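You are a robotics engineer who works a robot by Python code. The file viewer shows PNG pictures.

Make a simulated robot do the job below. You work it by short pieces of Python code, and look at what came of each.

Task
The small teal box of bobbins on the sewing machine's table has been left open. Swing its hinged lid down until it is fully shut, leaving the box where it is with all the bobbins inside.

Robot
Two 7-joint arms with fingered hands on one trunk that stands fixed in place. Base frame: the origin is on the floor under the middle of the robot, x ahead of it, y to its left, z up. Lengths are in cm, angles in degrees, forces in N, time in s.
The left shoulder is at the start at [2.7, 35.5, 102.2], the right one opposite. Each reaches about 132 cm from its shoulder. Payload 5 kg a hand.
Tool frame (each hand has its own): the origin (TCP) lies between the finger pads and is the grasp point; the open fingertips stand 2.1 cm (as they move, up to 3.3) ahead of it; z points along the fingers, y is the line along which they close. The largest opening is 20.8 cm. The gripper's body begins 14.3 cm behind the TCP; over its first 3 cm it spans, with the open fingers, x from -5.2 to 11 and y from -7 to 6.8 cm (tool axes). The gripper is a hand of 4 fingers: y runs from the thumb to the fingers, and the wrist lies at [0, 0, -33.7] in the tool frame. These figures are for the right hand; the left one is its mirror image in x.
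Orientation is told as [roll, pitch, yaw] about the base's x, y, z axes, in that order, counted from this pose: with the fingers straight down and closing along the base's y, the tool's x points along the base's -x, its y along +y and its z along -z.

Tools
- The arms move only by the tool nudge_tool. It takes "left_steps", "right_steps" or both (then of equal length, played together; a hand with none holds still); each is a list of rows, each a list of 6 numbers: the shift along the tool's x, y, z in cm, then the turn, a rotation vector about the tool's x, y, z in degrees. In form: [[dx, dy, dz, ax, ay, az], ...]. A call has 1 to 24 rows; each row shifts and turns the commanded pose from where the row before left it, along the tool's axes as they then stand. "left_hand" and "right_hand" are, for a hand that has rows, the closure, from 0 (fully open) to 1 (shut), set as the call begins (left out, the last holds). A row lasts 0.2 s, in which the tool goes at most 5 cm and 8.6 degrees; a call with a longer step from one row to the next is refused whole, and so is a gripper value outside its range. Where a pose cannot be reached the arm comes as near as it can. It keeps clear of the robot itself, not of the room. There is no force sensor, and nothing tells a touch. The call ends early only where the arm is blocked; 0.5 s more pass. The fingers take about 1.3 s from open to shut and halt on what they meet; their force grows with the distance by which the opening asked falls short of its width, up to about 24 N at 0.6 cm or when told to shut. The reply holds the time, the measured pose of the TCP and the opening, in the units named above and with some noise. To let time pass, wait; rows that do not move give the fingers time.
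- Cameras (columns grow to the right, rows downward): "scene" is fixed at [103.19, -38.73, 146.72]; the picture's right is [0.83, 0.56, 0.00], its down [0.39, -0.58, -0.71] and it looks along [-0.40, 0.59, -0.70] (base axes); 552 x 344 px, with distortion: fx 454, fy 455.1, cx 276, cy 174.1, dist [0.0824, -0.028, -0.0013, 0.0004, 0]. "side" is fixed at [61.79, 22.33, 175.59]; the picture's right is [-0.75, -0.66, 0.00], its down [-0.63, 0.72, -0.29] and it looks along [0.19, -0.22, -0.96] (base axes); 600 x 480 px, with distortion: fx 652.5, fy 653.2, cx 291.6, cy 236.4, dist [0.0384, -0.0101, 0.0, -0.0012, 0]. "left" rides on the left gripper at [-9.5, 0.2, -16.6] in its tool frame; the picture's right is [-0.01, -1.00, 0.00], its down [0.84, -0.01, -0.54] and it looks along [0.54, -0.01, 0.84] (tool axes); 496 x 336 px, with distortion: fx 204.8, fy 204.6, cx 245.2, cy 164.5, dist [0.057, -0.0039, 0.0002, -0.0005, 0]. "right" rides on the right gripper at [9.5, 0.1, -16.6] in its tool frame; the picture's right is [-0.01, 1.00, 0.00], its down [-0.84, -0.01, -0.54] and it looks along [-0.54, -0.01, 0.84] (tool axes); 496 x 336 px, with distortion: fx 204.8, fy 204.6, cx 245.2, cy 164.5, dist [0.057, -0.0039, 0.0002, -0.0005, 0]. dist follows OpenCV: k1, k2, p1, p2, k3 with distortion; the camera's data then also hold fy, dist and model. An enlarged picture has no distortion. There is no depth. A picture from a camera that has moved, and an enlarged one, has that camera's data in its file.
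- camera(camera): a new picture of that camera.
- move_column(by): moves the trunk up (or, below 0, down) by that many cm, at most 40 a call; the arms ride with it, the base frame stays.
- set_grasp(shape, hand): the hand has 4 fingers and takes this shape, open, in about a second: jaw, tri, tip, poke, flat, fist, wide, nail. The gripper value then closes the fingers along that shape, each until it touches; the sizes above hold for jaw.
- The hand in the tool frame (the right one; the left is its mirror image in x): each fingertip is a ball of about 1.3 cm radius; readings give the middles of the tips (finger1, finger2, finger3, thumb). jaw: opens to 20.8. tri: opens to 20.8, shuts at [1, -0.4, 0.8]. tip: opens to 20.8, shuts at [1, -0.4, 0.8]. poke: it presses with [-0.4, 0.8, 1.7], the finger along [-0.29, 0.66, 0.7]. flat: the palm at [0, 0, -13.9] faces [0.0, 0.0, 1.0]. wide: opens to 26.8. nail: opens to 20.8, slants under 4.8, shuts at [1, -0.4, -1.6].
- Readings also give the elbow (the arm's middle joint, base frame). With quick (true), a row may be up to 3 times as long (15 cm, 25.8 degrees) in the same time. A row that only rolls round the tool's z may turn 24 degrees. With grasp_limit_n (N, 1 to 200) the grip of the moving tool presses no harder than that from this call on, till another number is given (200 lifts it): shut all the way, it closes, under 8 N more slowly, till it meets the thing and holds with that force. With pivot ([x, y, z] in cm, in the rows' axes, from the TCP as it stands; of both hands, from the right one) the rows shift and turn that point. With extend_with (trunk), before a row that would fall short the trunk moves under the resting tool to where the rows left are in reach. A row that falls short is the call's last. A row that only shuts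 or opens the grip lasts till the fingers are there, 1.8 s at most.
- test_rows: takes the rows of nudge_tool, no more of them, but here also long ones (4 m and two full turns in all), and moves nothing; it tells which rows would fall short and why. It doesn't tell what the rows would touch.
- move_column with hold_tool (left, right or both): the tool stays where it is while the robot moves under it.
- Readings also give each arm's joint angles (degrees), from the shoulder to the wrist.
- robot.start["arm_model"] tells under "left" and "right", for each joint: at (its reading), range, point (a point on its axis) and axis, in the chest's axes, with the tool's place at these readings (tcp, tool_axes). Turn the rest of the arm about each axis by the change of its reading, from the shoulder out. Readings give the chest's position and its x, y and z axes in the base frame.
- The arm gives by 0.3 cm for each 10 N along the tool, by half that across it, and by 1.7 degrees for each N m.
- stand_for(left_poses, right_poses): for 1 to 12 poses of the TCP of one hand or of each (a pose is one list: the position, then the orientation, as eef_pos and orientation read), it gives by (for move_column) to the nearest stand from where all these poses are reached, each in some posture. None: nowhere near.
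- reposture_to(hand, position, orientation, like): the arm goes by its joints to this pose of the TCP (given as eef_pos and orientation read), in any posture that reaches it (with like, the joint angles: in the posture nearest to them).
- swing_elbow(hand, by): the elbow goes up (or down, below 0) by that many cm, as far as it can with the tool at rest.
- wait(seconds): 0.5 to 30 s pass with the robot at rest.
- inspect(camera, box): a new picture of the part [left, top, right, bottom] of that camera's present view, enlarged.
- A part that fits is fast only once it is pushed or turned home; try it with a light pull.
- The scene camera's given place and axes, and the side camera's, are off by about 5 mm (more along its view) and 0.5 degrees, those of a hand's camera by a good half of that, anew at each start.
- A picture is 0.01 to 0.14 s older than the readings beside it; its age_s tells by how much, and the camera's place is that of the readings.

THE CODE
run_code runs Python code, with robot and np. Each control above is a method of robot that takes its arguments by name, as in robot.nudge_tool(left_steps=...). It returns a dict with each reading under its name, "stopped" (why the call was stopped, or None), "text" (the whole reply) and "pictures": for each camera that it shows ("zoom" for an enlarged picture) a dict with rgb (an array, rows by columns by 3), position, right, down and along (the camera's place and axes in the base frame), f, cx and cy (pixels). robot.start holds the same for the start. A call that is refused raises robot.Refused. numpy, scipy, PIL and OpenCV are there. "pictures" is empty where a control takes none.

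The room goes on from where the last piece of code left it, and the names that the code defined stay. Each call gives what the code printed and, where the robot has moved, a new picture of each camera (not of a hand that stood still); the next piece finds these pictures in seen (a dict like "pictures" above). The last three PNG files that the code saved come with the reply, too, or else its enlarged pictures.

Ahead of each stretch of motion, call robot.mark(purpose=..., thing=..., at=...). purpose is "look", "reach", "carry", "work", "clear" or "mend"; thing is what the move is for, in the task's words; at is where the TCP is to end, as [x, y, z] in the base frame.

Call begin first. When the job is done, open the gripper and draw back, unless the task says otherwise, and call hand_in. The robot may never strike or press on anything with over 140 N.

Request:
begin()

```text
The code runs in /workdir/runs/start0.
clock: 0.0
left_eef_pos: [61.35, 48.08, 97.45]
left_orientation: [0.0, 0.0, 9.6]
left_width: 20.8
left_shape: jaw
left_fingertips: [[-2.89, 11.71, 0.81], [2.96, 11.75, 0.76], [2.86, -11.74, 0.73], [-2.92, -11.66, 0.84]]
left_joint angles: [105.6, 59.1, -74.1, 103.5, -75.2, 115.2, -31.7]
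left_elbow: [30.86, 77.26, 110.32]
right_eef_pos: [75.56, -21.8, 98.25]
right_orientation: [-0.1, 0.0, 9.5]
right_width: 20.79
right_shape: jaw
right_fingertips: [[2.9, 11.6, 0.88], [-2.89, 11.63, 0.84], [-2.85, -11.57, 0.92], [2.96, -11.71, 0.83]]
right_joint angles: [101.5, 26.4, -70.3, 79.9, 95.3, -115.2, -43.1]
right_elbow: [48.76, -55.03, 111.57]
trunk travel left (down, up): [-40.0, 22.1]
chest position: [0.69, -0.02, 102.31]
chest axes: [[0.9997, 0.0, -0.0261], [0.0, 1.0, 0.0], [0.0261, 0.0, 0.9997]]
at 0 s; pictures: scene, right, left, side
```

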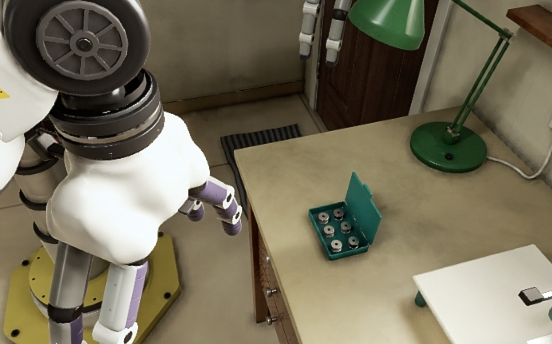

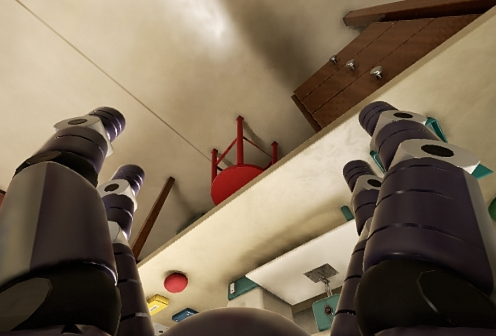

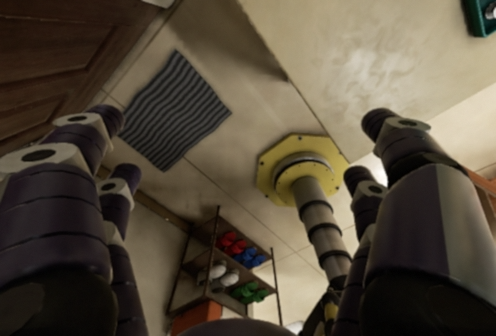

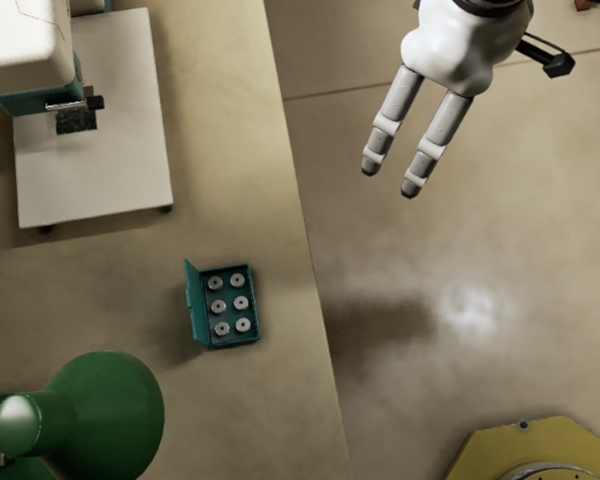

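```python
r1=robot.inspect(camera="scene",box=[290,160,410,270])
r2=robot.inspect(camera="side",box=[165,245,285,365])
for r in (r1,r2):
    z=r['pictures']['zoom']; print({k:(v if k!='rgb' else v.shape) for k,v in z.items()})
print(robot.start.keys())
print(robot.start['arm_model'])
for c,p in robot.start['pictures'].items(): print(c,{k:(v if k!='rgb' else v.shape) for k,v in p.items()})
```

```text
{'position': array([103.19, -38.73, 146.72]), 'right': array([0.8313, 0.5559, 0.    ]), 'down': array([ 0.39  , -0.5831, -0.7126]), 'along': array([-0.3962,  0.5924, -0.7015]), 'f': 1437.4, 'cx': 43.3, 'cy': 44.5, 'age_s': 0.022, 'rgb': (347, 552, 3)}
{'position': array([ 61.79,  22.33, 175.59]), 'right': array([-0.7548, -0.6559,  0.    ]), 'down': array([-0.627 ,  0.7215, -0.2938]), 'along': array([ 0.1927, -0.2218, -0.9559]), 'f': 2609.4, 'cx': 565.6, 'cy': -34.3, 'age_s': 0.05, 'rgb': (479, 600, 3)}
dict_keys(['stopped', 'text', 'clock', 'left_eef_pos', 'left_orientation', 'left_width', 'left_shape', 'left_fingertips', 'left_joint angles', 'left_elbow', 'right_eef_pos', 'right_orientation', 'right_width', 'right_shape', 'right_fingertips', 'right_joint angles', 'right_elbow', 'trunk travel left (down, up)', 'chest position', 'chest axes', 'pictures', 'arm_model'])
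{'left': {'at': [105.6, 59.08, -74.06, 103.47, -75.21, 115.16, -31.72], 'range': [[-66.0, 170.0], [-23.0, 147.0], [-147.0, 147.0], [2.0, 144.0], [-164.0, 164.0], [-115.0, 115.0], [-172.0, 172.0]], 'point': [[2.0, 26.86, 0.0], [2.0, 35.53, 0.0], [9.57, 48.65, 2.11], [29.9, 77.41, 8.85], [41.13, 69.84, 16.41], [59.86, 48.08, 30.51], [60.0, 48.08, 25.01]], 'axis': [[0.0, -1.0, 0.0], [-0.269, 0.0, 0.9632], [-0.4949, -0.8579, -0.1382], [0.4856, -0.1412, -0.8627], [-0.5854, 0.6804, -0.4408], [0.7516, 0.6593, 0.0194], [-0.0261, 0.0004, 0.9997]], 'slides': [False, False, False, False, False, False, False], 'tcp': [60.74, 48.07, -3.19], 'tool_axes': [[-0.9859, -0.1654, -0.0257], [-0.1654, 0.9862, -0.0047], [0.0261, -0.0004, -0.9997]]}, 'right': {'at': [101.54, 26.36, -70.34, 79.91, 95.28, -115.16, -43.1], 'range': [[-66.0, 170.0], [-23.0, 147.0], [-147.0, 147.0], [2.0, 144.0], [-164.0, 164.0], [-115.0, 115.0], [-172.0, 172.0]], 'point': [[2.0, -26.86, 0.0], [2.0, -35.53, 0.0], [15.43, -42.32, 2.74], [48.02, -55.02, 10.67], [58.39, -45.86, 17.66], [74.09, -21.77, 31.68], [74.24, -21.77, 26.18]], 'axis': [[0.0, -1.0, 0.0], [0.2001, 0.0, -0.9798], [0.8779, -0.444, 0.1793], [-0.3348, -0.3015, 0.8928], [0.4908, 0.753, 0.4383], [0.8318, -0.5547, 0.0215], [0.026, 0.0002, -0.9997]], 'slides': [False, False, False, False, False, False, False], 'tcp': [74.97, -21.77, -2.03], 'tool_axes': [[-0.9862, -0.1635, -0.0257], [-0.1635, 0.9865, -0.004], [0.026, 0.0002, -0.9997]]}}
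scene {'position': array([103.19, -38.73, 146.72]), 'right': array([0.8313, 0.5559, 0.    ]), 'down': array([ 0.39  , -0.5831, -0.7126]), 'along': array([-0.3962,  0.5924, -0.7015]), 'f': 454.0, 'cx': 276.0, 'cy': 174.1, 'fy': 455.1, 'dist': array([ 0.0824, -0.028 , -0.0013,  0.0004,  0.    ]), 'model': 'radial', 'age_s': 0.022, 'rgb': (344, 552, 3)}
right {'position': array([ 66.24, -23.09, 114.98]), 'right': array([-1.495e-01,  9.887e-01,  9.000e-04]), 'down': array([0.8334, 0.1255, 0.5383]), 'along': array([ 0.5322,  0.0813, -0.8428]), 'f': 204.8, 'cx': 245.2, 'cy': 164.5, 'fy': 204.6, 'dist': array([ 0.057 , -0.0039,  0.0002, -0.0005,  0.    ]), 'model': 'radial', 'age_s': 0.028, 'rgb': (336, 496, 3)}
left {'position': array([ 70.68,  49.87, 114.04]), 'right': array([ 0.1803, -0.9836,  0.0018]), 'down': array([-0.8282, -0.1508,  0.5397]), 'along': array([-0.5305, -0.0988, -0.8419]), 'f': 204.8, 'cx': 245.2, 'cy': 164.5, 'fy': 204.6, 'dist': array([ 0.057 , -0.0039,  0.0002, -0.0005,  0.    ]), 'model': 'radial', 'age_s': 0.044, 'rgb': (336, 496, 3)}
side {'position': array([ 61.79,  22.33, 175.59]), 'right': array([-0.7548, -0.6559,  0.    ]), 'down': array([-0.627 ,  0.7215, -0.2938]), 'along': array([ 0.1927, -0.2218, -0.9559]), 'f': 652.5, 'cx': 291.6, 'cy': 236.4, 'fy': 653.2, 'dist': array([ 0.0384, -0.0101,  0.    , -0.0012,  0.    ]), 'model': 'radial', 'age_s': 0.05, 'rgb': (480, 600, 3)}
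at 0 s; pictures: 002_zoom.png, 003_zoom.png
```

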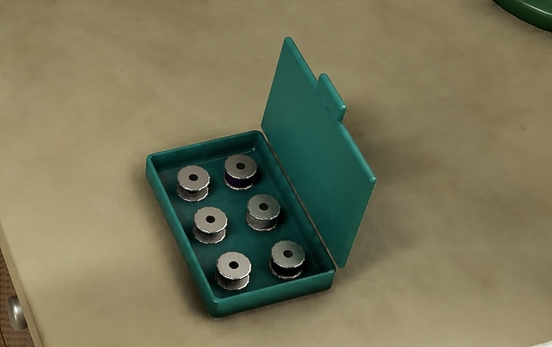

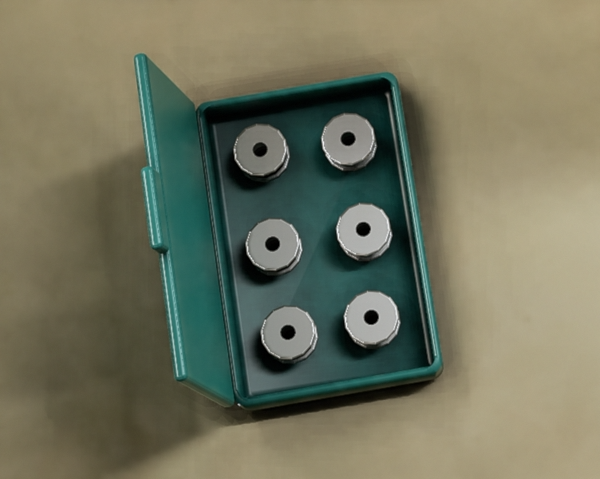

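```python
A=r1['pictures']['zoom'];B=r2['pictures']['zoom']
def ray(c,u,v):
    d=c['along']+c['right']*(u-c['cx'])/c['f']+c['down']*(v-c['cy'])/c['f']
    return np.array(c['position']),d/np.linalg.norm(d)
def tri(*obs):
    M=np.zeros((3,3));b=np.zeros(3)
    rs=[ray(*o) for o in obs]
    for p,d in rs:
        P=np.eye(3)-np.outer(d,d);M+=P;b+=P@p
    x=np.linalg.solve(M,b)
    return x,[round(float(np.linalg.norm(np.cross(x-p,d))),2) for p,d in rs]
pts={'front_far':((148,156),(440,370)),'hinge_far':((261,131),(238,402)),'hinge_near':((335,268),(199,106)),'front_near':((213,305),(393,75)),
'lid_far':((289,38),(179,378)),'lid_near':((375,178),(139,56)),'tab_far':((323,74),(158,249)),'tab_near':((346,109),(146,169)),
'b1':((193,177),(371,317)),'b2':((240,166),(288,332)),'b5':((233,265),(347,138)),'b6':((287,254),(260,149))}
P={}
for k,(a,b) in pts.items():
    x,e=tri((A,*a),(B,*b));P[k]=x;print(k,x.round(2),e)
from PIL import Image
Image.fromarray(robot.start['pictures']['scene']['rgb']).resize((1656,1032),Image.LANCZOS).save('a.png')
Image.fromarray(robot.start['pictures']['side']['rgb']).resize((1500,1200),Image.LANCZOS).save('b.png')
```

```text
front_far [74.99 14.82 77.51] [0.33, 0.33]
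hinge_far [79.94 20.68 77.51] [0.37, 0.37]
hinge_near [88.76 13.31 77.68] [0.3, 0.3]
front_near [83.97  7.38 77.18] [0.22, 0.22]
lid_far [80.53 21.53 85.54] [0.31, 0.31]
lid_near [89.53 14.13 85.58] [0.33, 0.33]
tab_far [83.93 18.8  86.66] [0.34, 0.34]
tab_near [86.22 17.03 86.62] [0.35, 0.35]
b1 [78.25 15.   77.42] [0.27, 0.27]
b2 [80.25 17.47 77.37] [0.28, 0.28]
b5 [83.61 10.44 77.35] [0.23, 0.23]
b6 [85.88 12.96 77.31] [0.26, 0.26]
at 0 s; pictures: a.png, b.png
```

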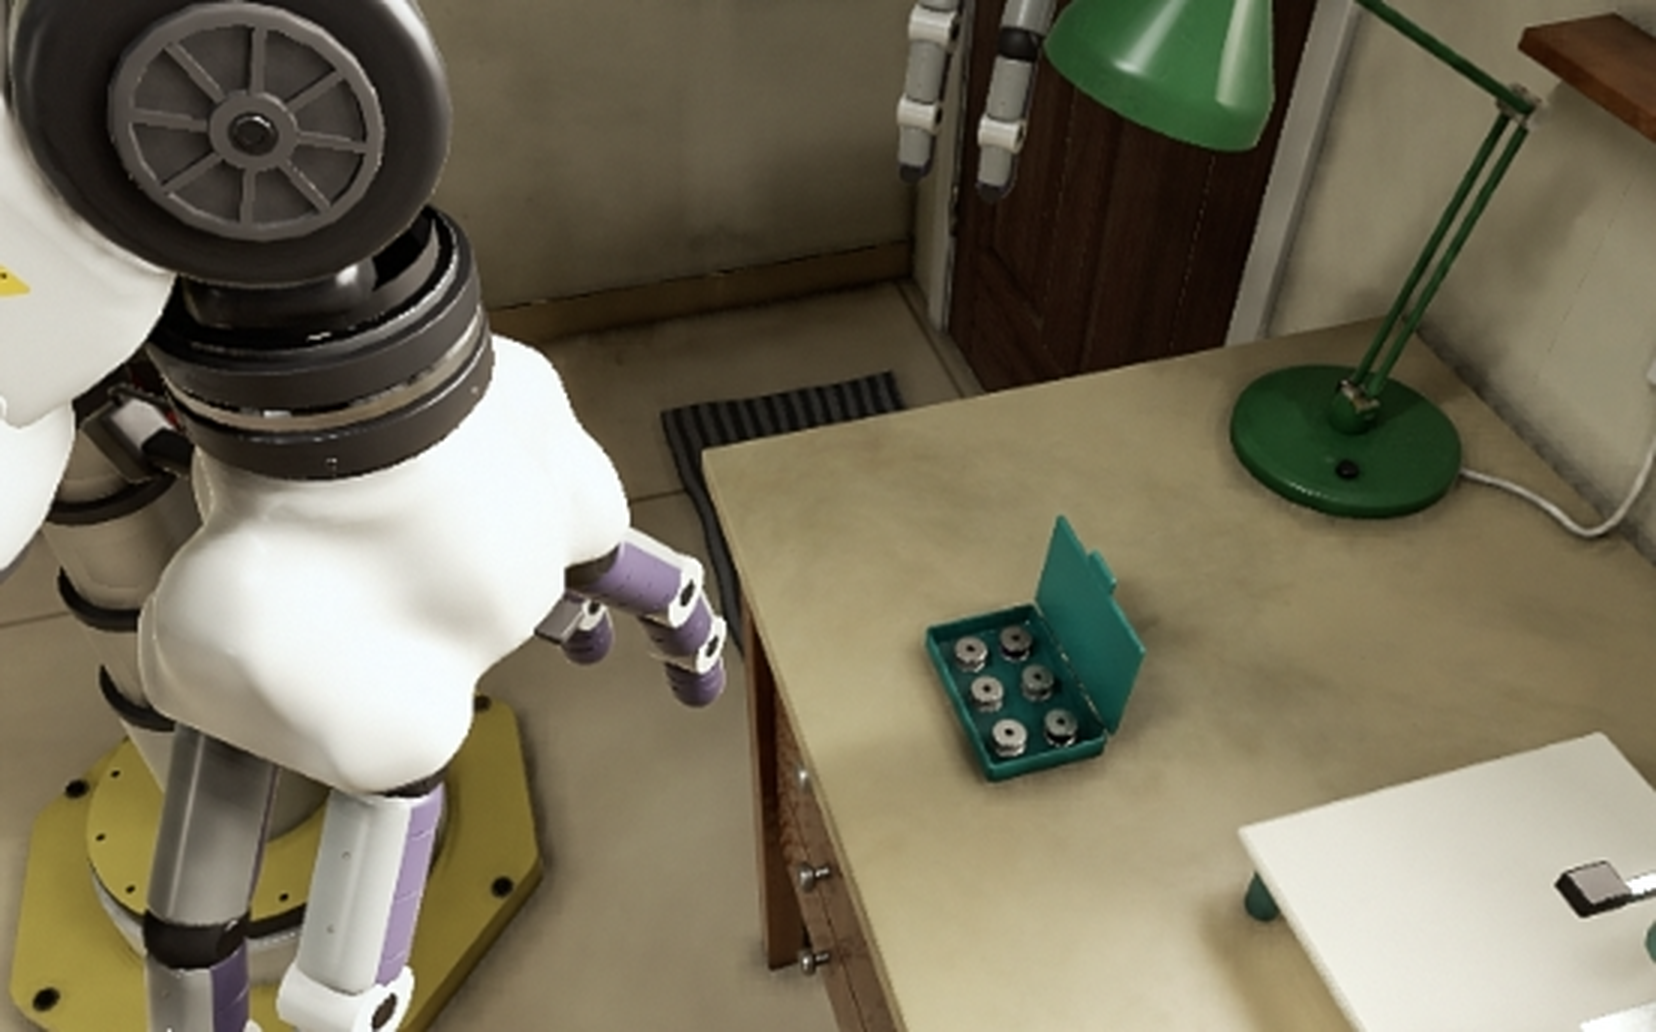

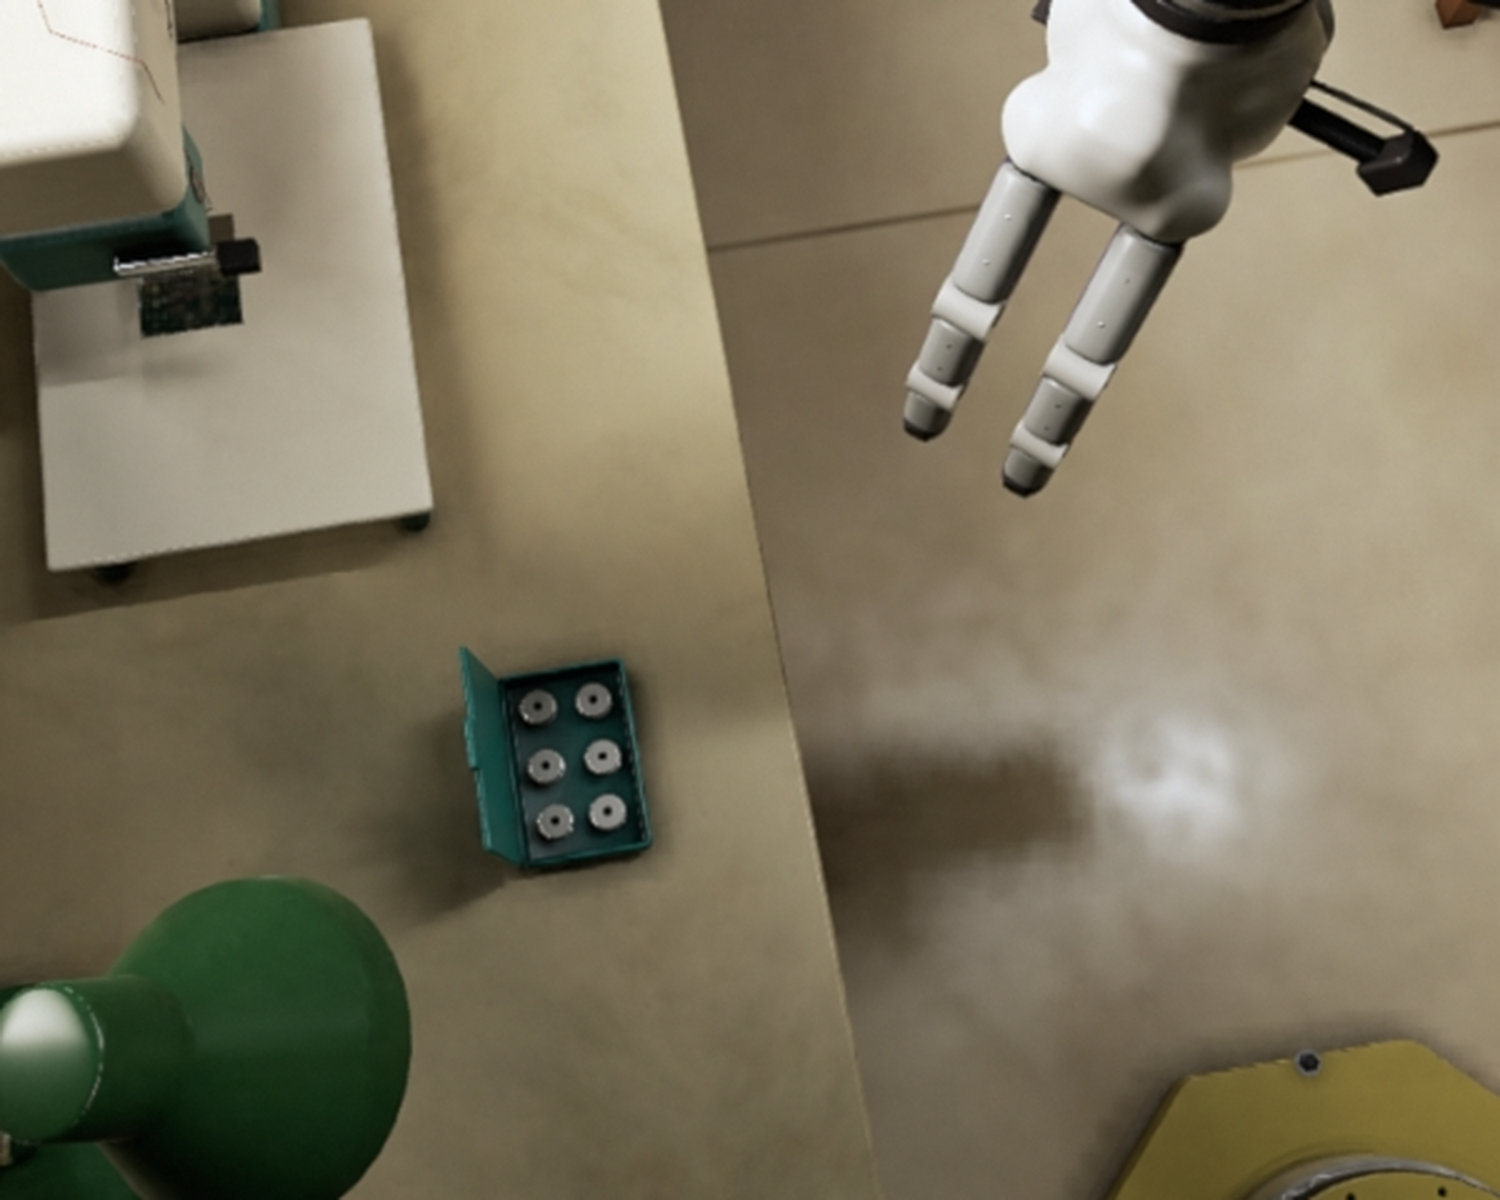

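```python
import cv2
S=robot.start['pictures']['scene'];D=robot.start['pictures']['side']
def K(c): return np.array([[c['f'],0,c['cx']],[0,c.get('fy',c['f']),c['cy']],[0,0,1]])
def ray(c,u,v):
    if 'dist' in c:
        x,y=cv2.undistortPoints(np.array([[[u,v]]],float),K(c),np.array(c['dist']))[0,0]
    else: x,y=(u-c['cx'])/c['f'],(v-c['cy'])/c['f']
    d=c['along']+c['right']*x+c['down']*y
    return np.array(c['position']),d/np.linalg.norm(d)
def proj(c,X):
    X=np.atleast_2d(X)-c['position']
    Y=np.stack([X@c['right'],X@c['down'],X@c['along']],1)
    return cv2.projectPoints(Y,np.zeros(3),np.zeros(3),K(c),np.array(c.get('dist',np.zeros(5))))[0][:,0]
def onz(c,u,v,z):
    p,d=ray(c,u,v);return p+d*(z-p[2])/d[2]
print('shade',tri((S,1158/3,75/3),(D,262/2.5,1050/2.5)))
print('plate corner',tri((S,1240/3,830/3),(D,432/2.5,508/2.5)),tri((S,1600/3,735/3),(D,50/2.5,570/2.5)))
print('lever',tri((S,1592/3,885/3),(D,240/2.5,255/2.5)))
print('table corner',onz(S,705/3,452/3,75.3),onz(S,890/3,1000/3,75.3),onz(D,660/2.5,0,75.3),onz(D,875/2.5,1190/2.5,75.3))
print('lamp base',onz(S,1345/3,435/3,77))
for z in (95,100,105,110): print('machine head',onz(D,135/2.5,150/2.5,z))
for z in (105,110,115,120): print('shade rim',onz(D,270/2.5,878/2.5,z),onz(D,411/2.5,1030/2.5,z))
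# fingertips check
from scipy.spatial.transform import Rotation as Rot
R0=np.diag([-1,1,-1.])
def Rm(o): return Rot.from_euler('xyz',o,degrees=True).as_matrix()@R0
st=robot.start
tipsR=np.array(st['right_eef_pos'])+np.array(st['right_fingertips'])@Rm(st['right_orientation']).T
print(tipsR,proj(S,tipsR)*3,proj(D,tipsR)*2.5)
tipsL=np.array(st['left_eef_pos'])+np.array(st['left_fingertips'])@Rm(st['left_orientation']).T
print(tipsL,proj(S,tipsL)*3)
r3=robot.inspect(camera="scene",box=[320,0,552,180])
r4=robot.inspect(camera="side",box=[0,300,240,480])
```

```text
shade (array([ 77.13512696,  33.21016088, 109.32687905]), [0.57, 0.57])
plate corner (array([98.29029308,  8.5840578 , 81.60607431]), [0.4, 0.4]) (array([112.83314293,  26.392379  ,  81.4069273 ]), [0.33, 0.33])
lever (array([112.57957677,   6.33754748,  92.82813855]), [0.32, 0.32])
table corner [50.41741971 22.74029463 75.3       ] [86.37301428 -7.48059846 75.3       ] [114.89583467 -31.24502377  75.3       ] [52.02724059 20.72748886 75.3       ]
lamp base [91.62138442 50.21597662 77.        ]
machine head [119.9516716    5.94723469  95.        ]
machine head [116.34317976   6.96366137 100.        ]
machine head [112.73468791   7.98008806 105.        ]
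machine head [109.12619606   8.99651474 110.        ]
shade rim [ 82.4149364   28.49747559 105.        ] [ 73.47744122  29.04998167 105.        ]
shade rim [ 80.95403992  28.06062366 110.        ] [ 72.64960149  28.57399487 110.        ]
shade rim [ 79.49314345  27.62377172 115.        ] [ 71.82176177  28.09800807 115.        ]
shade rim [ 78.03224698  27.18691979 120.        ] [ 70.99392205  27.62202126 120.        ]
[[ 70.78547594 -10.83925733  97.34975553]
 [ 76.49110663  -9.85397431  97.38970311]
 [ 80.28077687 -32.74250503  97.35019485]
 [ 74.57353823 -33.83935647  97.44043906]] [[ 583.95931985  656.61513673]
 [ 693.4735676   695.76266656]
 [ 364.62275841 1194.5076567 ]
 [ 225.26369196 1127.02192575]] [[1020.26945769  462.67529582]
 [ 921.87895113  408.47080877]
 [1130.00202218   77.31108835]
 [1226.37332173  122.27757786]]
[[62.24666652 60.10797527 96.64      ]
 [56.47191896 59.17181795 96.69      ]
 [60.48791642 36.02744791 96.72      ]
 [66.17363201 37.07025095 96.61      ]] [[1090.59700541   44.84310362]
 [1020.67017625   30.87601043]
 [ 914.29533042  170.92835037]
 [ 992.54234168  189.52707897]]
at 0 s; pictures: 004_zoom.png, 005_zoom.png
```

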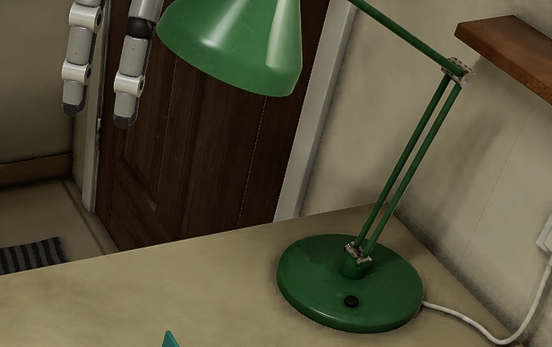

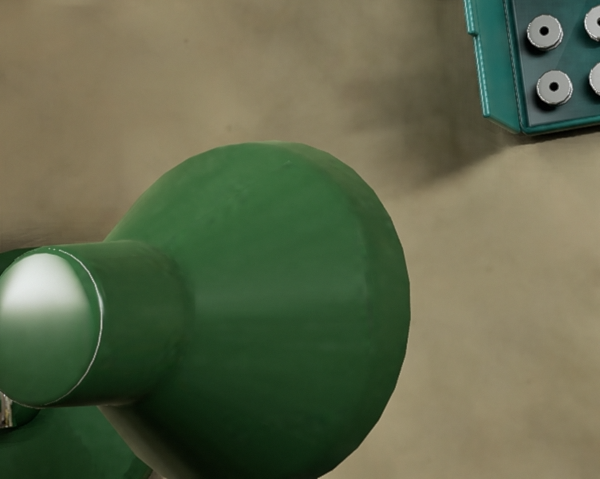

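```python
from scipy.optimize import least_squares
Z3=r3['pictures']['zoom'];Z4=r4['pictures']['zoom']
pa=[(156,27),(163,43),(185,62),(215,79),(245,91),(275,96),(293,93),(301,78)]
pb=[(160,176),(205,150),(260,142),(310,147),(355,174),(390,220),(408,275),(409,330),(395,390),(365,445),(330,476),(125,215)]
def circ(x,n=360):
    c=x[:3];a=np.array([x[3],x[4],1.]);a/=np.linalg.norm(a)
    u=np.cross(a,[0,1,0]);u/=np.linalg.norm(u);v=np.cross(a,u)
    t=np.linspace(0,2*np.pi,n)[:,None]
    return c+x[5]*(np.cos(t)*u+np.sin(t)*v)
def res(x):
    C=circ(x,3000);o=[]
    for c,ps in((Z3,pa),(Z4,pb)):
        q=proj(c,C)
        o+=[np.min(np.linalg.norm(q-np.array(p),axis=1)) for p in ps]
    return o
f=least_squares(res,[77.5,33.5,110,0.3,0.35,6.7],diff_step=1e-3);print(f.x,np.round(f.fun,1))
rim=circ(f.x)
H=(P['hinge_far']+P['hinge_near'])/2
h=(P['hinge_near']-P['hinge_far'])+(P['front_near']-P['front_far'])+(P['lid_near']-P['lid_far']);h[2]=0;h/=np.linalg.norm(h)
n=np.cross([0,0,1],h);Bx=np.stack([h,n,[0,0,1]],1)
print(H,h,n)
for k in P: print(k,((P[k]-H)@Bx).round(2))
print((((rim-H)@Bx)+[0,0,H[2]])[::30].round(1))
r5=robot.inspect(camera="scene",box=[170,180,260,250])
r6=robot.inspect(camera="side",box=[345,130,445,210])
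r7=robot.inspect(camera="scene",box=[280,15,370,75])
print(proj(r5['pictures']['zoom'],tipsR[:2]),proj(r6['pictures']['zoom'],tipsR[:2]),proj(r7['pictures']['zoom'],tipsL[2:]))
```

```text
[ 77.13655824  33.60361524 108.62240712   0.17792746   0.22736007
   7.05750538] [4.1 6.5 3.9 1.4 1.2 2.3 2.8 4.7 0.4 1.3 4.6 0.1 1.6 2.2 2.2 0.9 0.4 0.8
 2.5 0.8]
[84.35293122 16.99620031 77.5981812 ] [ 0.77019429 -0.63780934  0.        ] [ 0.63780934  0.77019429 -0.        ]
front_far [-5.82 -7.65 -0.09]
hinge_far [-5.75  0.02 -0.08]
hinge_near [ 5.75 -0.02  0.08]
front_near [ 5.84 -7.65 -0.41]
lid_far [-5.84  1.05  7.94]
lid_near [5.81 1.09 7.98]
tab_far [-1.47  1.12  9.06]
tab_near [1.42 1.22 9.02]
b1 [-3.42 -5.43 -0.18]
b2 [-3.46 -2.25 -0.23]
b5 [ 3.61 -5.53 -0.25]
b6 [ 3.75 -2.13 -0.29]
[[-21.5   3.8 109.9]
 [-18.5   1.8 110.5]
 [-14.8   1.5 110.6]
 [-11.5   3.1 110.1]
 [ -9.5   6.  109.3]
 [ -9.2   9.5 108.3]
 [-10.8  12.7 107.4]
 [-13.9  14.6 106.8]
 [-17.5  14.8 106.7]
 [-20.8  13.3 107.1]
 [-22.8  10.3 108. ]
 [-23.1   6.8 109. ]]
[[174.81503135 192.17949785]
 [355.54951625 257.0444208 ]] [[378.67301102 329.44570173]
 [143.07291595 199.61840787]] [[158.38117002 240.41881021]
 [310.66378113 276.75462946]]
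at 0 s; pictures: 006_zoom.png, 007_zoom.png, 008_zoom.png
```

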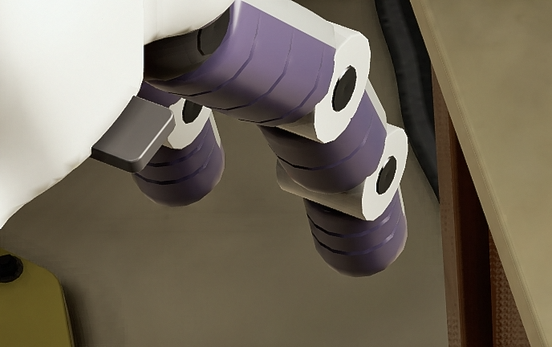

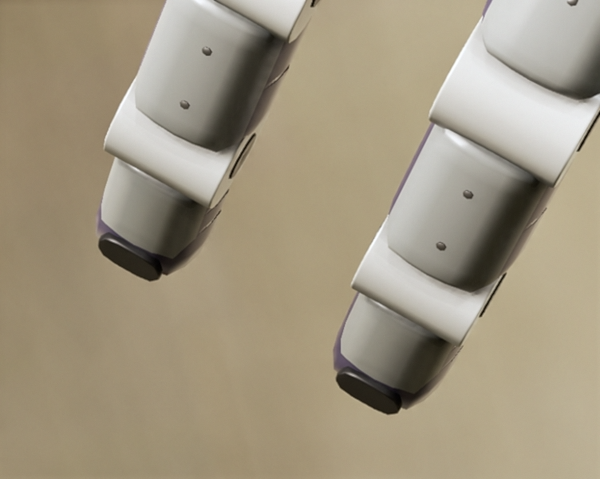

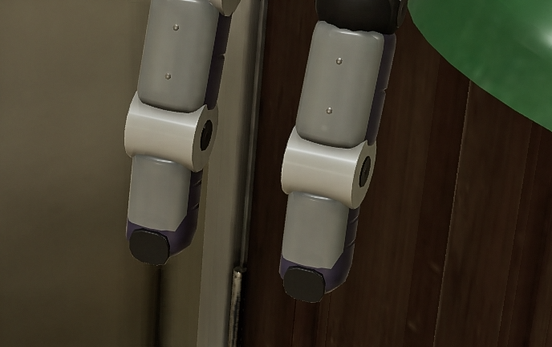

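```python
from scipy.spatial.transform import Slerp
up=np.array([0,0,1.])
H0=H+np.array([0.4,-0.4,-0.3])   # first guess of the camera offset
def Rtool(t):
    t=np.radians(t);z=np.sin(t)*n-np.cos(t)*up;x=-np.cos(t)*n-np.sin(t)*up
    return np.stack([x,np.cross(z,x),z],1)
RT=Rtool(30);TIP=np.array([2.9,0,0.8])
def tcp_for(hh,nn,zz,Hc): return Hc+hh*h+nn*n+zz*up-RT@TIP
def rows_from(p,R,poses):
    out=[]
    for q,Q in poses:
        out.append([*map(float,R.T@(q-p)),*map(float,Rot.from_matrix(R.T@Q).as_rotvec(degrees=True))]);p,R=q,Q
    return out
def ori(R): return Rot.from_matrix(R@R0.T).as_euler('xyz',degrees=True)
p0=np.array(st['right_eef_pos']);Rs=Rm(st['right_orientation'])
W1=tcp_for(0,-8,13.5,H0)
N=12
s=np.arange(1,N+1)/N;s=0.5*s+0.5*(1-np.cos(np.pi*s))/2
sl=Slerp([0,1],Rot.from_matrix([Rs,RT]))
poses1=[(p0+(W1-p0)*a,sl(a).as_matrix()) for a in s]
rows1=rows_from(p0,Rs,poses1);print(np.round(rows1,1),W1,ori(RT))
rest=[(tcp_for(0,a,b,H0),RT) for a,b in[(1.5,12.5),(4.8,7),(0,7.5),(-4,6),(-6.2,1.6),(-9,14)]]
print(robot.test_rows(right_steps=rows_from(p0,Rs,poses1+rest))['text'])
```

```text
[[-0.5  1.6  0.3 -0.5 -1.4 -2. ]
 [-0.8  2.1  0.4 -0.7 -1.9 -2.7]
 [-1.1  2.6  0.5 -0.9 -2.3 -3.2]
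 [-1.4  2.8  0.7 -1.  -2.7 -3.7]
 [-1.7  3.   0.9 -1.1 -2.9 -4.1]
 [-1.9  3.   1.1 -1.1 -3.1 -4.2]
 [-2.   2.8  1.3 -1.1 -3.1 -4.2]
 [-2.1  2.5  1.4 -1.1 -2.9 -4.1]
 [-2.   2.1  1.4 -1.  -2.7 -3.7]
 [-1.8  1.7  1.3 -0.9 -2.3 -3.2]
 [-1.5  1.3  1.2 -0.7 -1.9 -2.7]
 [-1.1  0.9  0.9 -0.5 -1.4 -2. ]] [80.99717413 12.06089094 92.94100153] [-3.18055468e-15 -3.00000000e+01  5.03713393e+01]
every row is in reach
right fingertips at the last pose, as now bent (base frame): [[70.2, 17.1, 91.3], [73.4, 21.0, 94.2], [91.2, 6.2, 94.2], [88.0, 2.2, 91.3]]
at 0 s; pictures: scene, side
```

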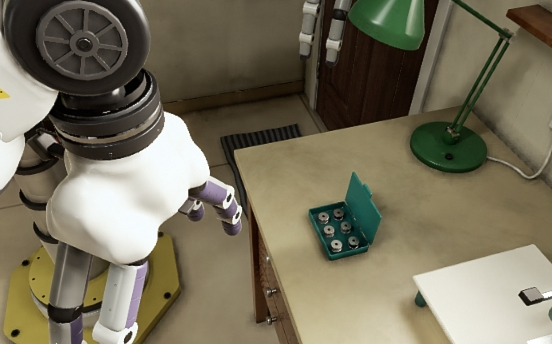

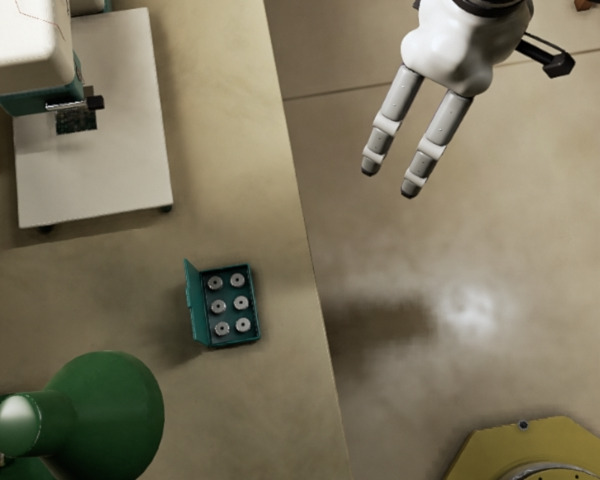

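```python
robot.mark(purpose="reach",thing="hinged lid of the bobbin box",at=[float(v) for v in tcp_for(0,4.8,7,H0)])
r=robot.nudge_tool(right_steps=rows1,right_hand=1.0)
print(r['text'])
cur=r
```

```text
clock: 2.9
left_eef_pos: [61.35, 48.07, 97.46]
left_orientation: [0.0, 0.0, 9.6]
left_width: 20.81
left_shape: jaw
left_fingertips: [[-2.89, 11.71, 0.81], [2.96, 11.75, 0.76], [2.86, -11.74, 0.73], [-2.92, -11.66, 0.84]]
left_joint angles: [105.7, 59.0, -74.0, 103.4, -75.1, 115.3, -31.7]
left_elbow: [30.79, 77.37, 109.98]
right_eef_pos: [81.13, 12.14, 93.09]
right_orientation: [-0.3, -29.6, 50.4]
right_width: 13.35
right_shape: jaw
right_fingertips: [[2.91, 7.8, 0.81], [-2.93, 7.69, 0.76], [-2.9, -7.46, 0.85], [2.88, -8.22, 0.78]]
right_joint angles: [98.9, 11.9, -76.7, 82.1, 84.4, -78.0, -68.8]
right_elbow: [52.74, -42.68, 109.47]
right joints allow a turn about the tool's z of: [240.0, -100.0]
trunk travel left (down, up): [-40.0, 22.1]
chest position: [0.79, 0.06, 102.05]
chest axes: [[0.9996, 0.0, -0.0266], [0.0, 1.0, 0.0001], [0.0266, -0.0001, 0.9996]]
at 3 s; pictures: scene, right, side
```

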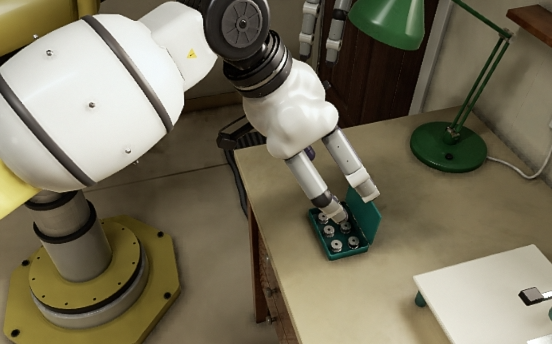

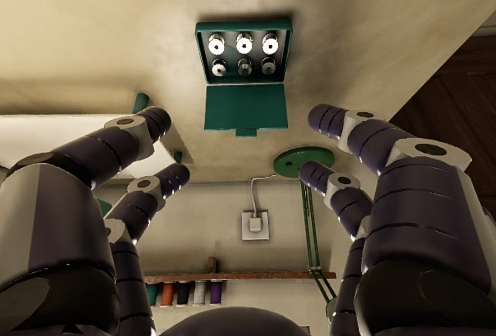

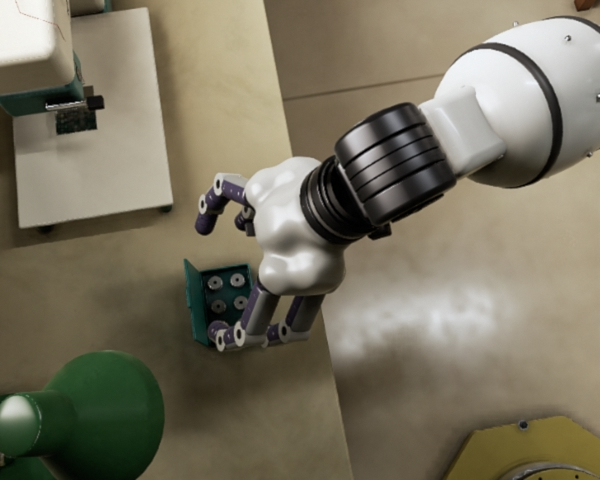

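```python
r8=robot.inspect(camera="right",box=[175,5,315,150])
print(r8['text'])
print({k:v for k,v in r8.items() if k not in('pictures','text')})
Z8=r8['pictures']['zoom']
print({k:(v if k!='rgb' else v.shape) for k,v in Z8.items()})
for k in P: print(k,proj(Z8,P[k]).round(1),proj(Z8,P[k]+H0-H).round(1))
rc=robot.camera(camera="right");print(rc['text'])
```

```text
2.35 times; it has an f, cx and cy of its own
{'stopped': None, '2.35 times; it has an f, cx and cy of its own': ''}
{'position': array([ 70.48,  -0.49, 102.69]), 'right': array([-0.7626,  0.6469,  0.0077]), 'down': array([0.302 , 0.3455, 0.8885]), 'along': array([ 0.572 ,  0.6798, -0.4588]), 'f': 482.2, 'cx': 248.3, 'cy': 364.4, 'age_s': 0.022, 'rgb': (331, 496, 3)}
front_far [[371.5  55.5]] [[360.   51.1]]
hinge_far [[345.  176.8]] [[336. 173.]]
hinge_near [[168.1 180.7]] [[159.7 176.9]]
front_near [[143.2  55.5]] [[132.7  51.2]]
lid_far [[357.1 286.8]] [[347.2 282.3]]
lid_near [[160.9 290.5]] [[151.7 286. ]]
tab_far [[284.2 304.2]] [[274.4 299.5]]
tab_near [[234.7 305.2]] [[225.2 300.5]]
b1 [[319.   96.6]] [[308.5  92.4]]
b2 [[313.4 145.8]] [[303.9 141.8]]
b5 [[191.4  96.2]] [[181.3  92. ]]
b6 [[195.6 148.5]] [[186.6 144.6]]
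taken
at 6 s; pictures: 013_zoom.png
```

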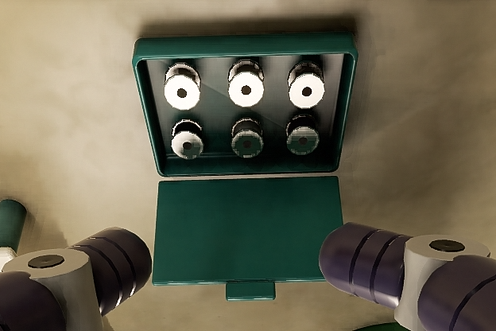

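```python
Image.fromarray(rc['pictures']['right']['rgb']).save('a.png')
rc2=robot.camera(camera="right");print(rc2['text'])
Image.fromarray(rc2['pictures']['right']['rgb']).save('b.png')
t=robot.test_rows(right_steps=[[0,0,0,0,0,0]]);print(t['text'])
```

```text
taken
every row is in reach
right fingertips at the last pose, as now bent (base frame): [[78.8, 11.2, 90.9], [82.1, 15.1, 93.7], [83.9, 13.5, 93.8], [81.1, 9.2, 90.9]]
at 7 s; pictures: scene, right, side, a.png, b.png
```

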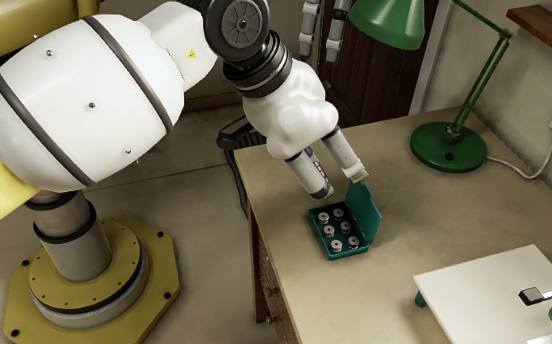

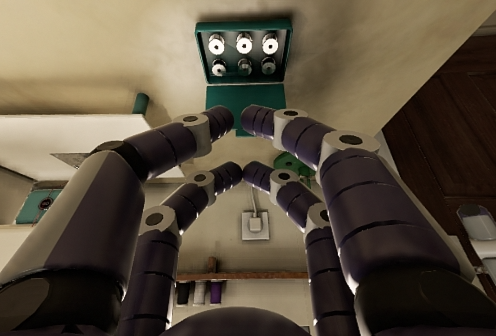

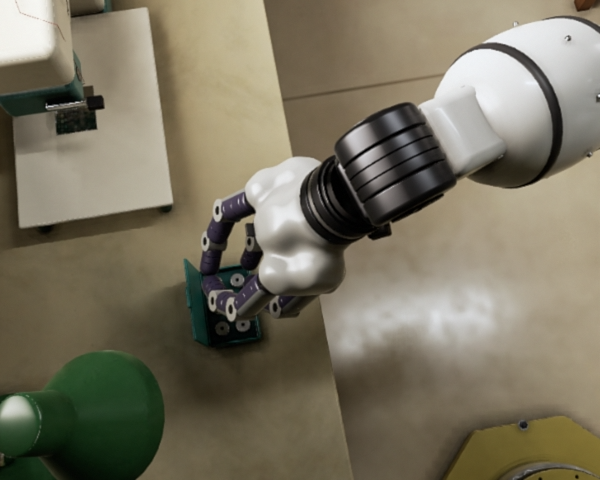

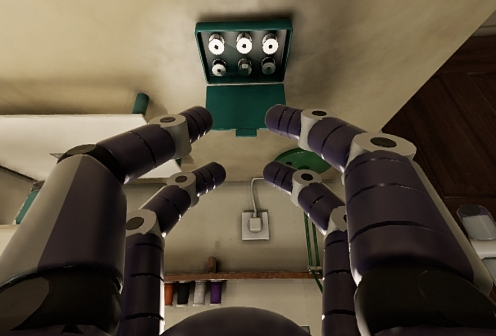

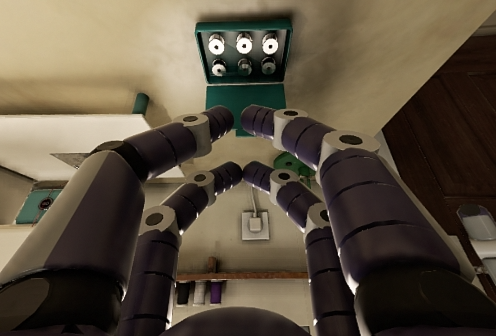

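```python
cmd=W1.copy()
def go(path,**kw):
    global cmd
    poses=[(tcp_for(0,a,b,H0),RT) for a,b in path]
    r=robot.nudge_tool(right_steps=rows_from(cmd,RT,poses),**kw)
    cmd=poses[-1][0]
    p=np.array(r['right_eef_pos']);T=p+np.array(r['right_fingertips'])@Rm(r['right_orientation']).T
    print('stopped',r['stopped'],'pos',p,'cmd',cmd.round(2),r['right_orientation'],r['right_width'],r['right_fingertips'])
    print(((T-H0)@Bx).round(2))
    return r
robot.mark(purpose="reach",thing="hinged lid of the bobbin box",at=[float(v) for v in tcp_for(0,4.7,7,H0)])
r=go([(-6,13.4),(-3,13.1),(0.2,12.6),(2.5,11.4),(3.9,9.5),(4.5,7.9),(4.7,7.0)])
z=robot.inspect(camera="scene",box=[290,140,430,270])
```

```text
stopped None pos [89.16 21.89 86.63] cmd [89.1  21.84 86.44] [0.1, -30.1, 50.3] 0.0 [[2.85, 0.82, 0.82], [-2.9, 0.97, 0.78], [-2.95, -0.94, 0.81], [2.94, -1.05, 0.77]]
[[-0.81  4.83  7.19]
 [-0.95  9.79 10.11]
 [ 0.96  9.85 10.11]
 [ 1.06  4.73  7.19]]
at 10 s; pictures: scene, right, side, 019_zoom.png
```

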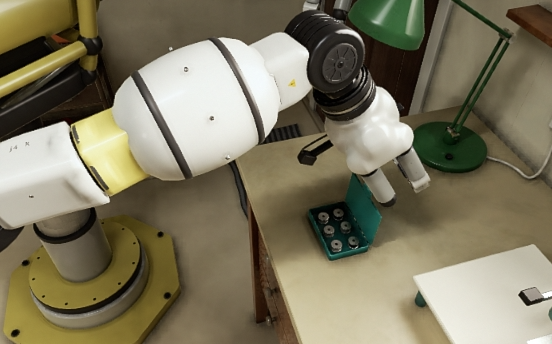

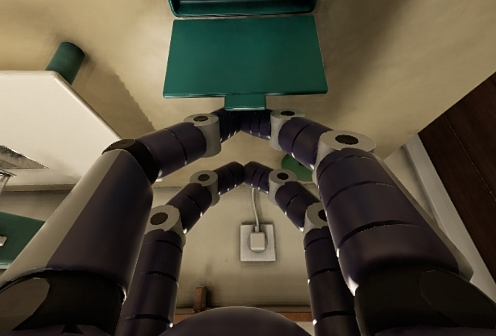

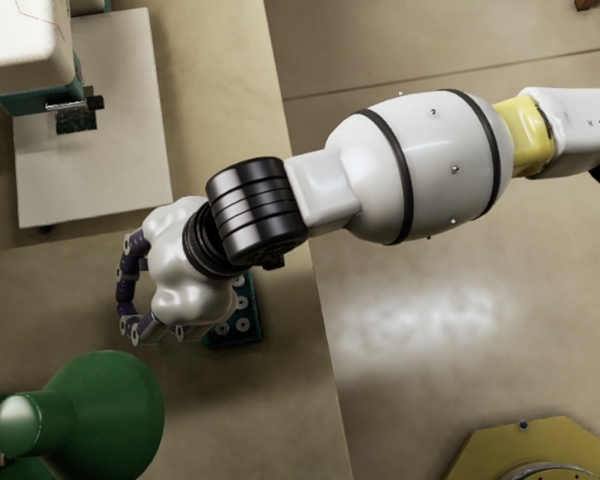

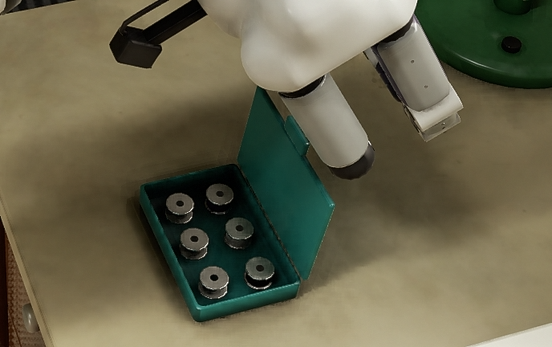

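```python
def arc(th,d=1.55):
    rr=7.2 if th>=60 else 7.2-1.0*(60-th)/60
    t=np.radians(th);return (-rr*np.cos(t)+d*np.sin(t),rr*np.sin(t)+d*np.cos(t))
robot.mark(purpose="work",thing="hinged lid of the bobbin box",at=[float(v) for v in tcp_for(0,*arc(0),H0)])
r=go([(3.9,6.95),(3.1,6.95)]+[arc(a) for a in(96,89,81,73,65,57,49,41)])
z=robot.inspect(camera="scene",box=[290,160,410,270])
Zs=z['pictures']['zoom']
```

```text
stopped None pos [83.38 15.09 85.08] cmd [83.43 15.   85.13] [0.1, -30.0, 50.3] 0.0 [[2.85, 0.82, 0.82], [-2.9, 0.97, 0.78], [-2.95, -0.94, 0.81], [2.94, -1.05, 0.77]]
[[-0.92 -4.09  5.65]
 [-1.06  0.87  8.56]
 [ 0.85  0.92  8.55]
 [ 0.95 -4.2   5.64]]
at 13 s; pictures: scene, right, side, 022_zoom.png
```

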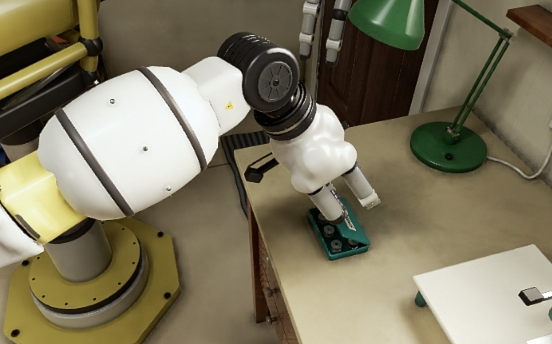

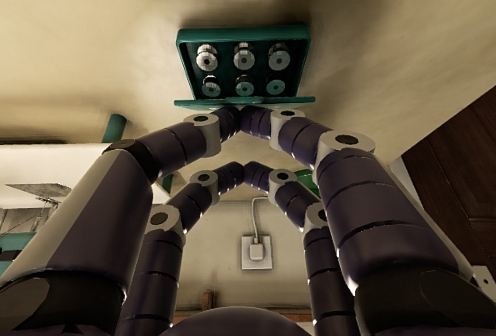

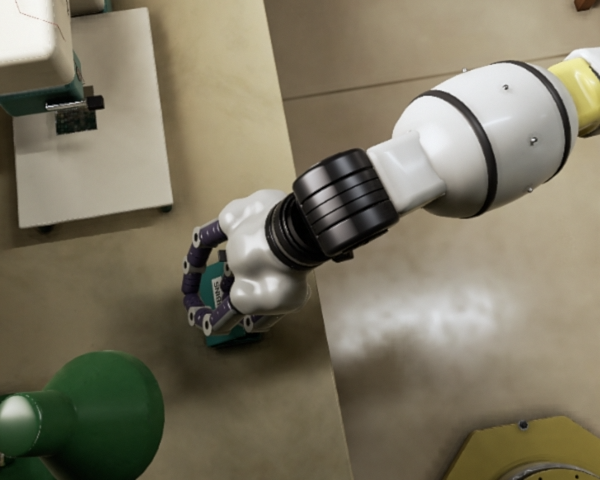

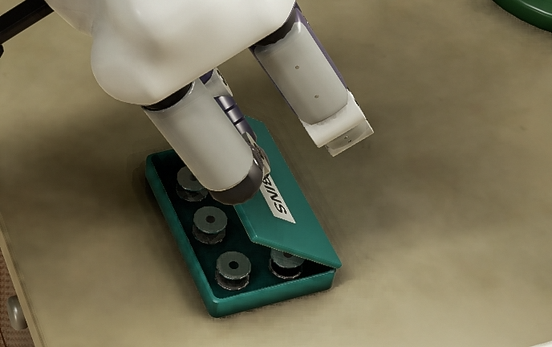

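```python
def lidpt(th,hh,rr=8.05,off=0.1):
    t=np.radians(th);return hh*h+n*(-rr*np.cos(t)+off*np.sin(t))+up*(rr*np.sin(t)+off*np.cos(t))
dS=np.array([375,178])-proj(A,H+lidpt(97,5.8))[0];print(dS)
for th in (44,42,40,38,36,34,10,5,2,0): print(th,(proj(Zs,H+lidpt(th,5.8))[0]+dS).round(1),proj(seen['right'],[H0+lidpt(th,5.8),H0+lidpt(th,-5.8)]).round(1).tolist())
z=robot.inspect(camera="right",box=[160,15,330,135])
Zr=z['pictures']['zoom']
for th in (42,40,38,36): print(th,proj(Zr,[H0+lidpt(th,5.8),H0+lidpt(th,-5.8)]).round(1).tolist())
for k in ('front_far','front_near','b1','b5'): print(k,proj(Zr,P[k]+H0-H).round(1))
```

```text
[ 6.56333987 -0.32879733]
44 [256.7 231.8] [[172.4, 108.3], [315.7, 106.2]]
42 [253.1 234.9] [[172.0, 104.6], [316.0, 102.5]]
40 [249.6 238. ] [[171.6, 101.0], [316.3, 98.8]]
38 [246.2 241.1] [[171.2, 97.3], [316.6, 95.1]]
36 [243.  244.2] [[170.9, 93.5], [316.8, 91.3]]
34 [239.9 247.4] [[170.6, 89.8], [317.0, 87.6]]
10 [213.9 285.7] [[170.6, 48.7], [315.9, 46.3]]
5 [211.3 293.2] [[171.4, 41.9], [315.0, 39.5]]
2 [210.2 297.7] [[172.0, 38.3], [314.3, 35.8]]
0 [209.7 300.6] [[172.5, 36.0], [313.8, 33.6]]
42 [[42.9, 245.3], [447.4, 239.1]]
40 [[41.9, 235.1], [448.1, 228.8]]
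38 [[41.0, 224.8], [448.7, 218.5]]
36 [[40.3, 214.5], [449.2, 208.1]]
front_far [[434.6  60.6]]
front_near [[52.7 60.8]]
b1 [[345.3 125.6]]
b5 [[137.4 125.1]]
at 13 s; pictures: 024_zoom.png
```

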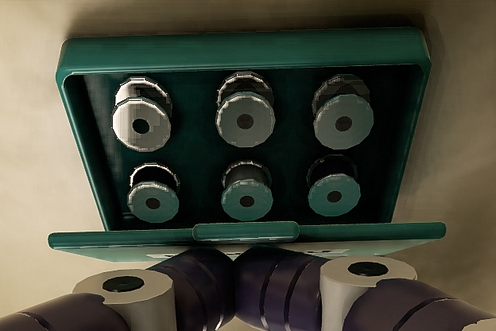

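```python
r=go([arc(a) for a in(33,25,18,12,7,3)]+[arc(0,1.5)])
z=robot.inspect(camera="scene",box=[300,190,390,270]);Zs=z['pictures']['zoom']
z=robot.inspect(camera="right",box=[150,50,340,170]);Zr=z['pictures']['zoom']
for th in (6,4,2,0): print(th,proj(Zr,[H0+lidpt(th,5.8),H0+lidpt(th,-5.8)]).round(1).tolist())
```

```text
stopped None pos [82.04 13.48 81.09] cmd [82.15 13.45 80.94] [0.1, -30.3, 50.5] 0.0 [[2.85, 0.82, 0.82], [-2.9, 0.97, 0.78], [-2.95, -0.94, 0.81], [2.94, -1.05, 0.77]]
[[-0.92 -6.18  1.65]
 [-1.08 -1.24  4.58]
 [ 0.83 -1.17  4.58]
 [ 0.95 -6.28  1.64]]
6 [[60.3, 136.1], [429.3, 130.2]]
4 [[61.3, 128.8], [428.1, 122.9]]
2 [[62.4, 121.9], [426.9, 116.0]]
0 [[63.7, 115.3], [425.5, 109.4]]
at 15 s; pictures: scene, right, side, 026_zoom.png, 027_zoom.png
```

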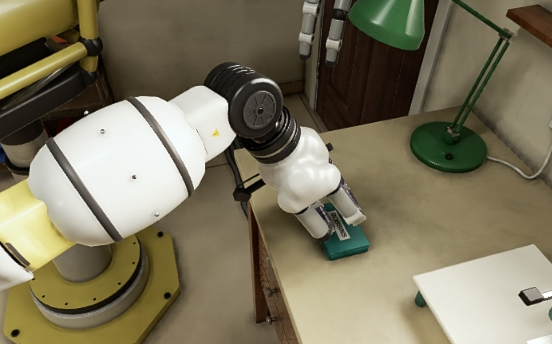

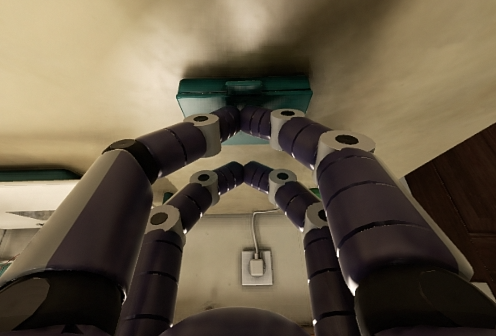

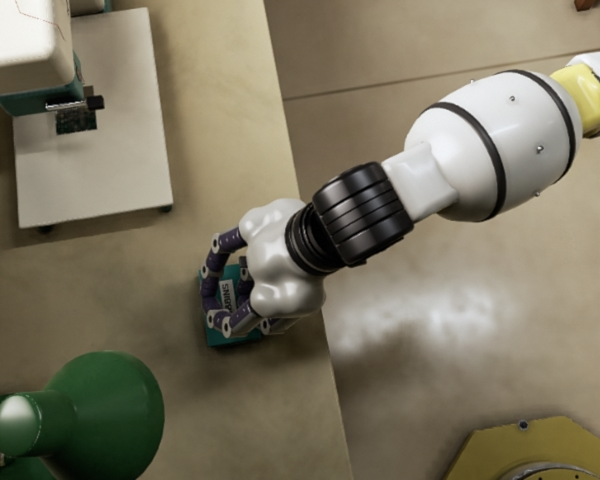

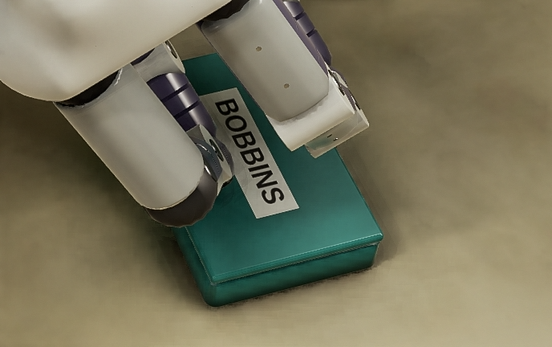

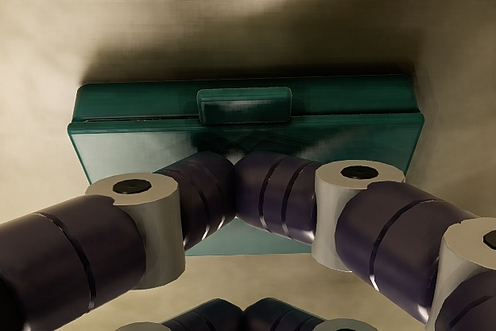

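```python
z=robot.inspect(camera="scene",box=[322,232,376,266]);Zs1=z['pictures']['zoom']
z=robot.inspect(camera="right",box=[170,68,250,118]);Zr1=z['pictures']['zoom']
for th in (4,2,0): print(th,proj(Zs1,H+lidpt(th,5.8)).round(1),proj(Zr1,H0+lidpt(th,5.8)).round(1))
```

```text
4 [[ 52.6 221.5]] [[ 22.7 186.3]]
2 [[ 50.4 231. ]] [[ 25.3 169.9]]
0 [[ 48.7 240.3]] [[ 28.2 154.2]]
at 15 s; pictures: 029_zoom.png, 030_zoom.png
```

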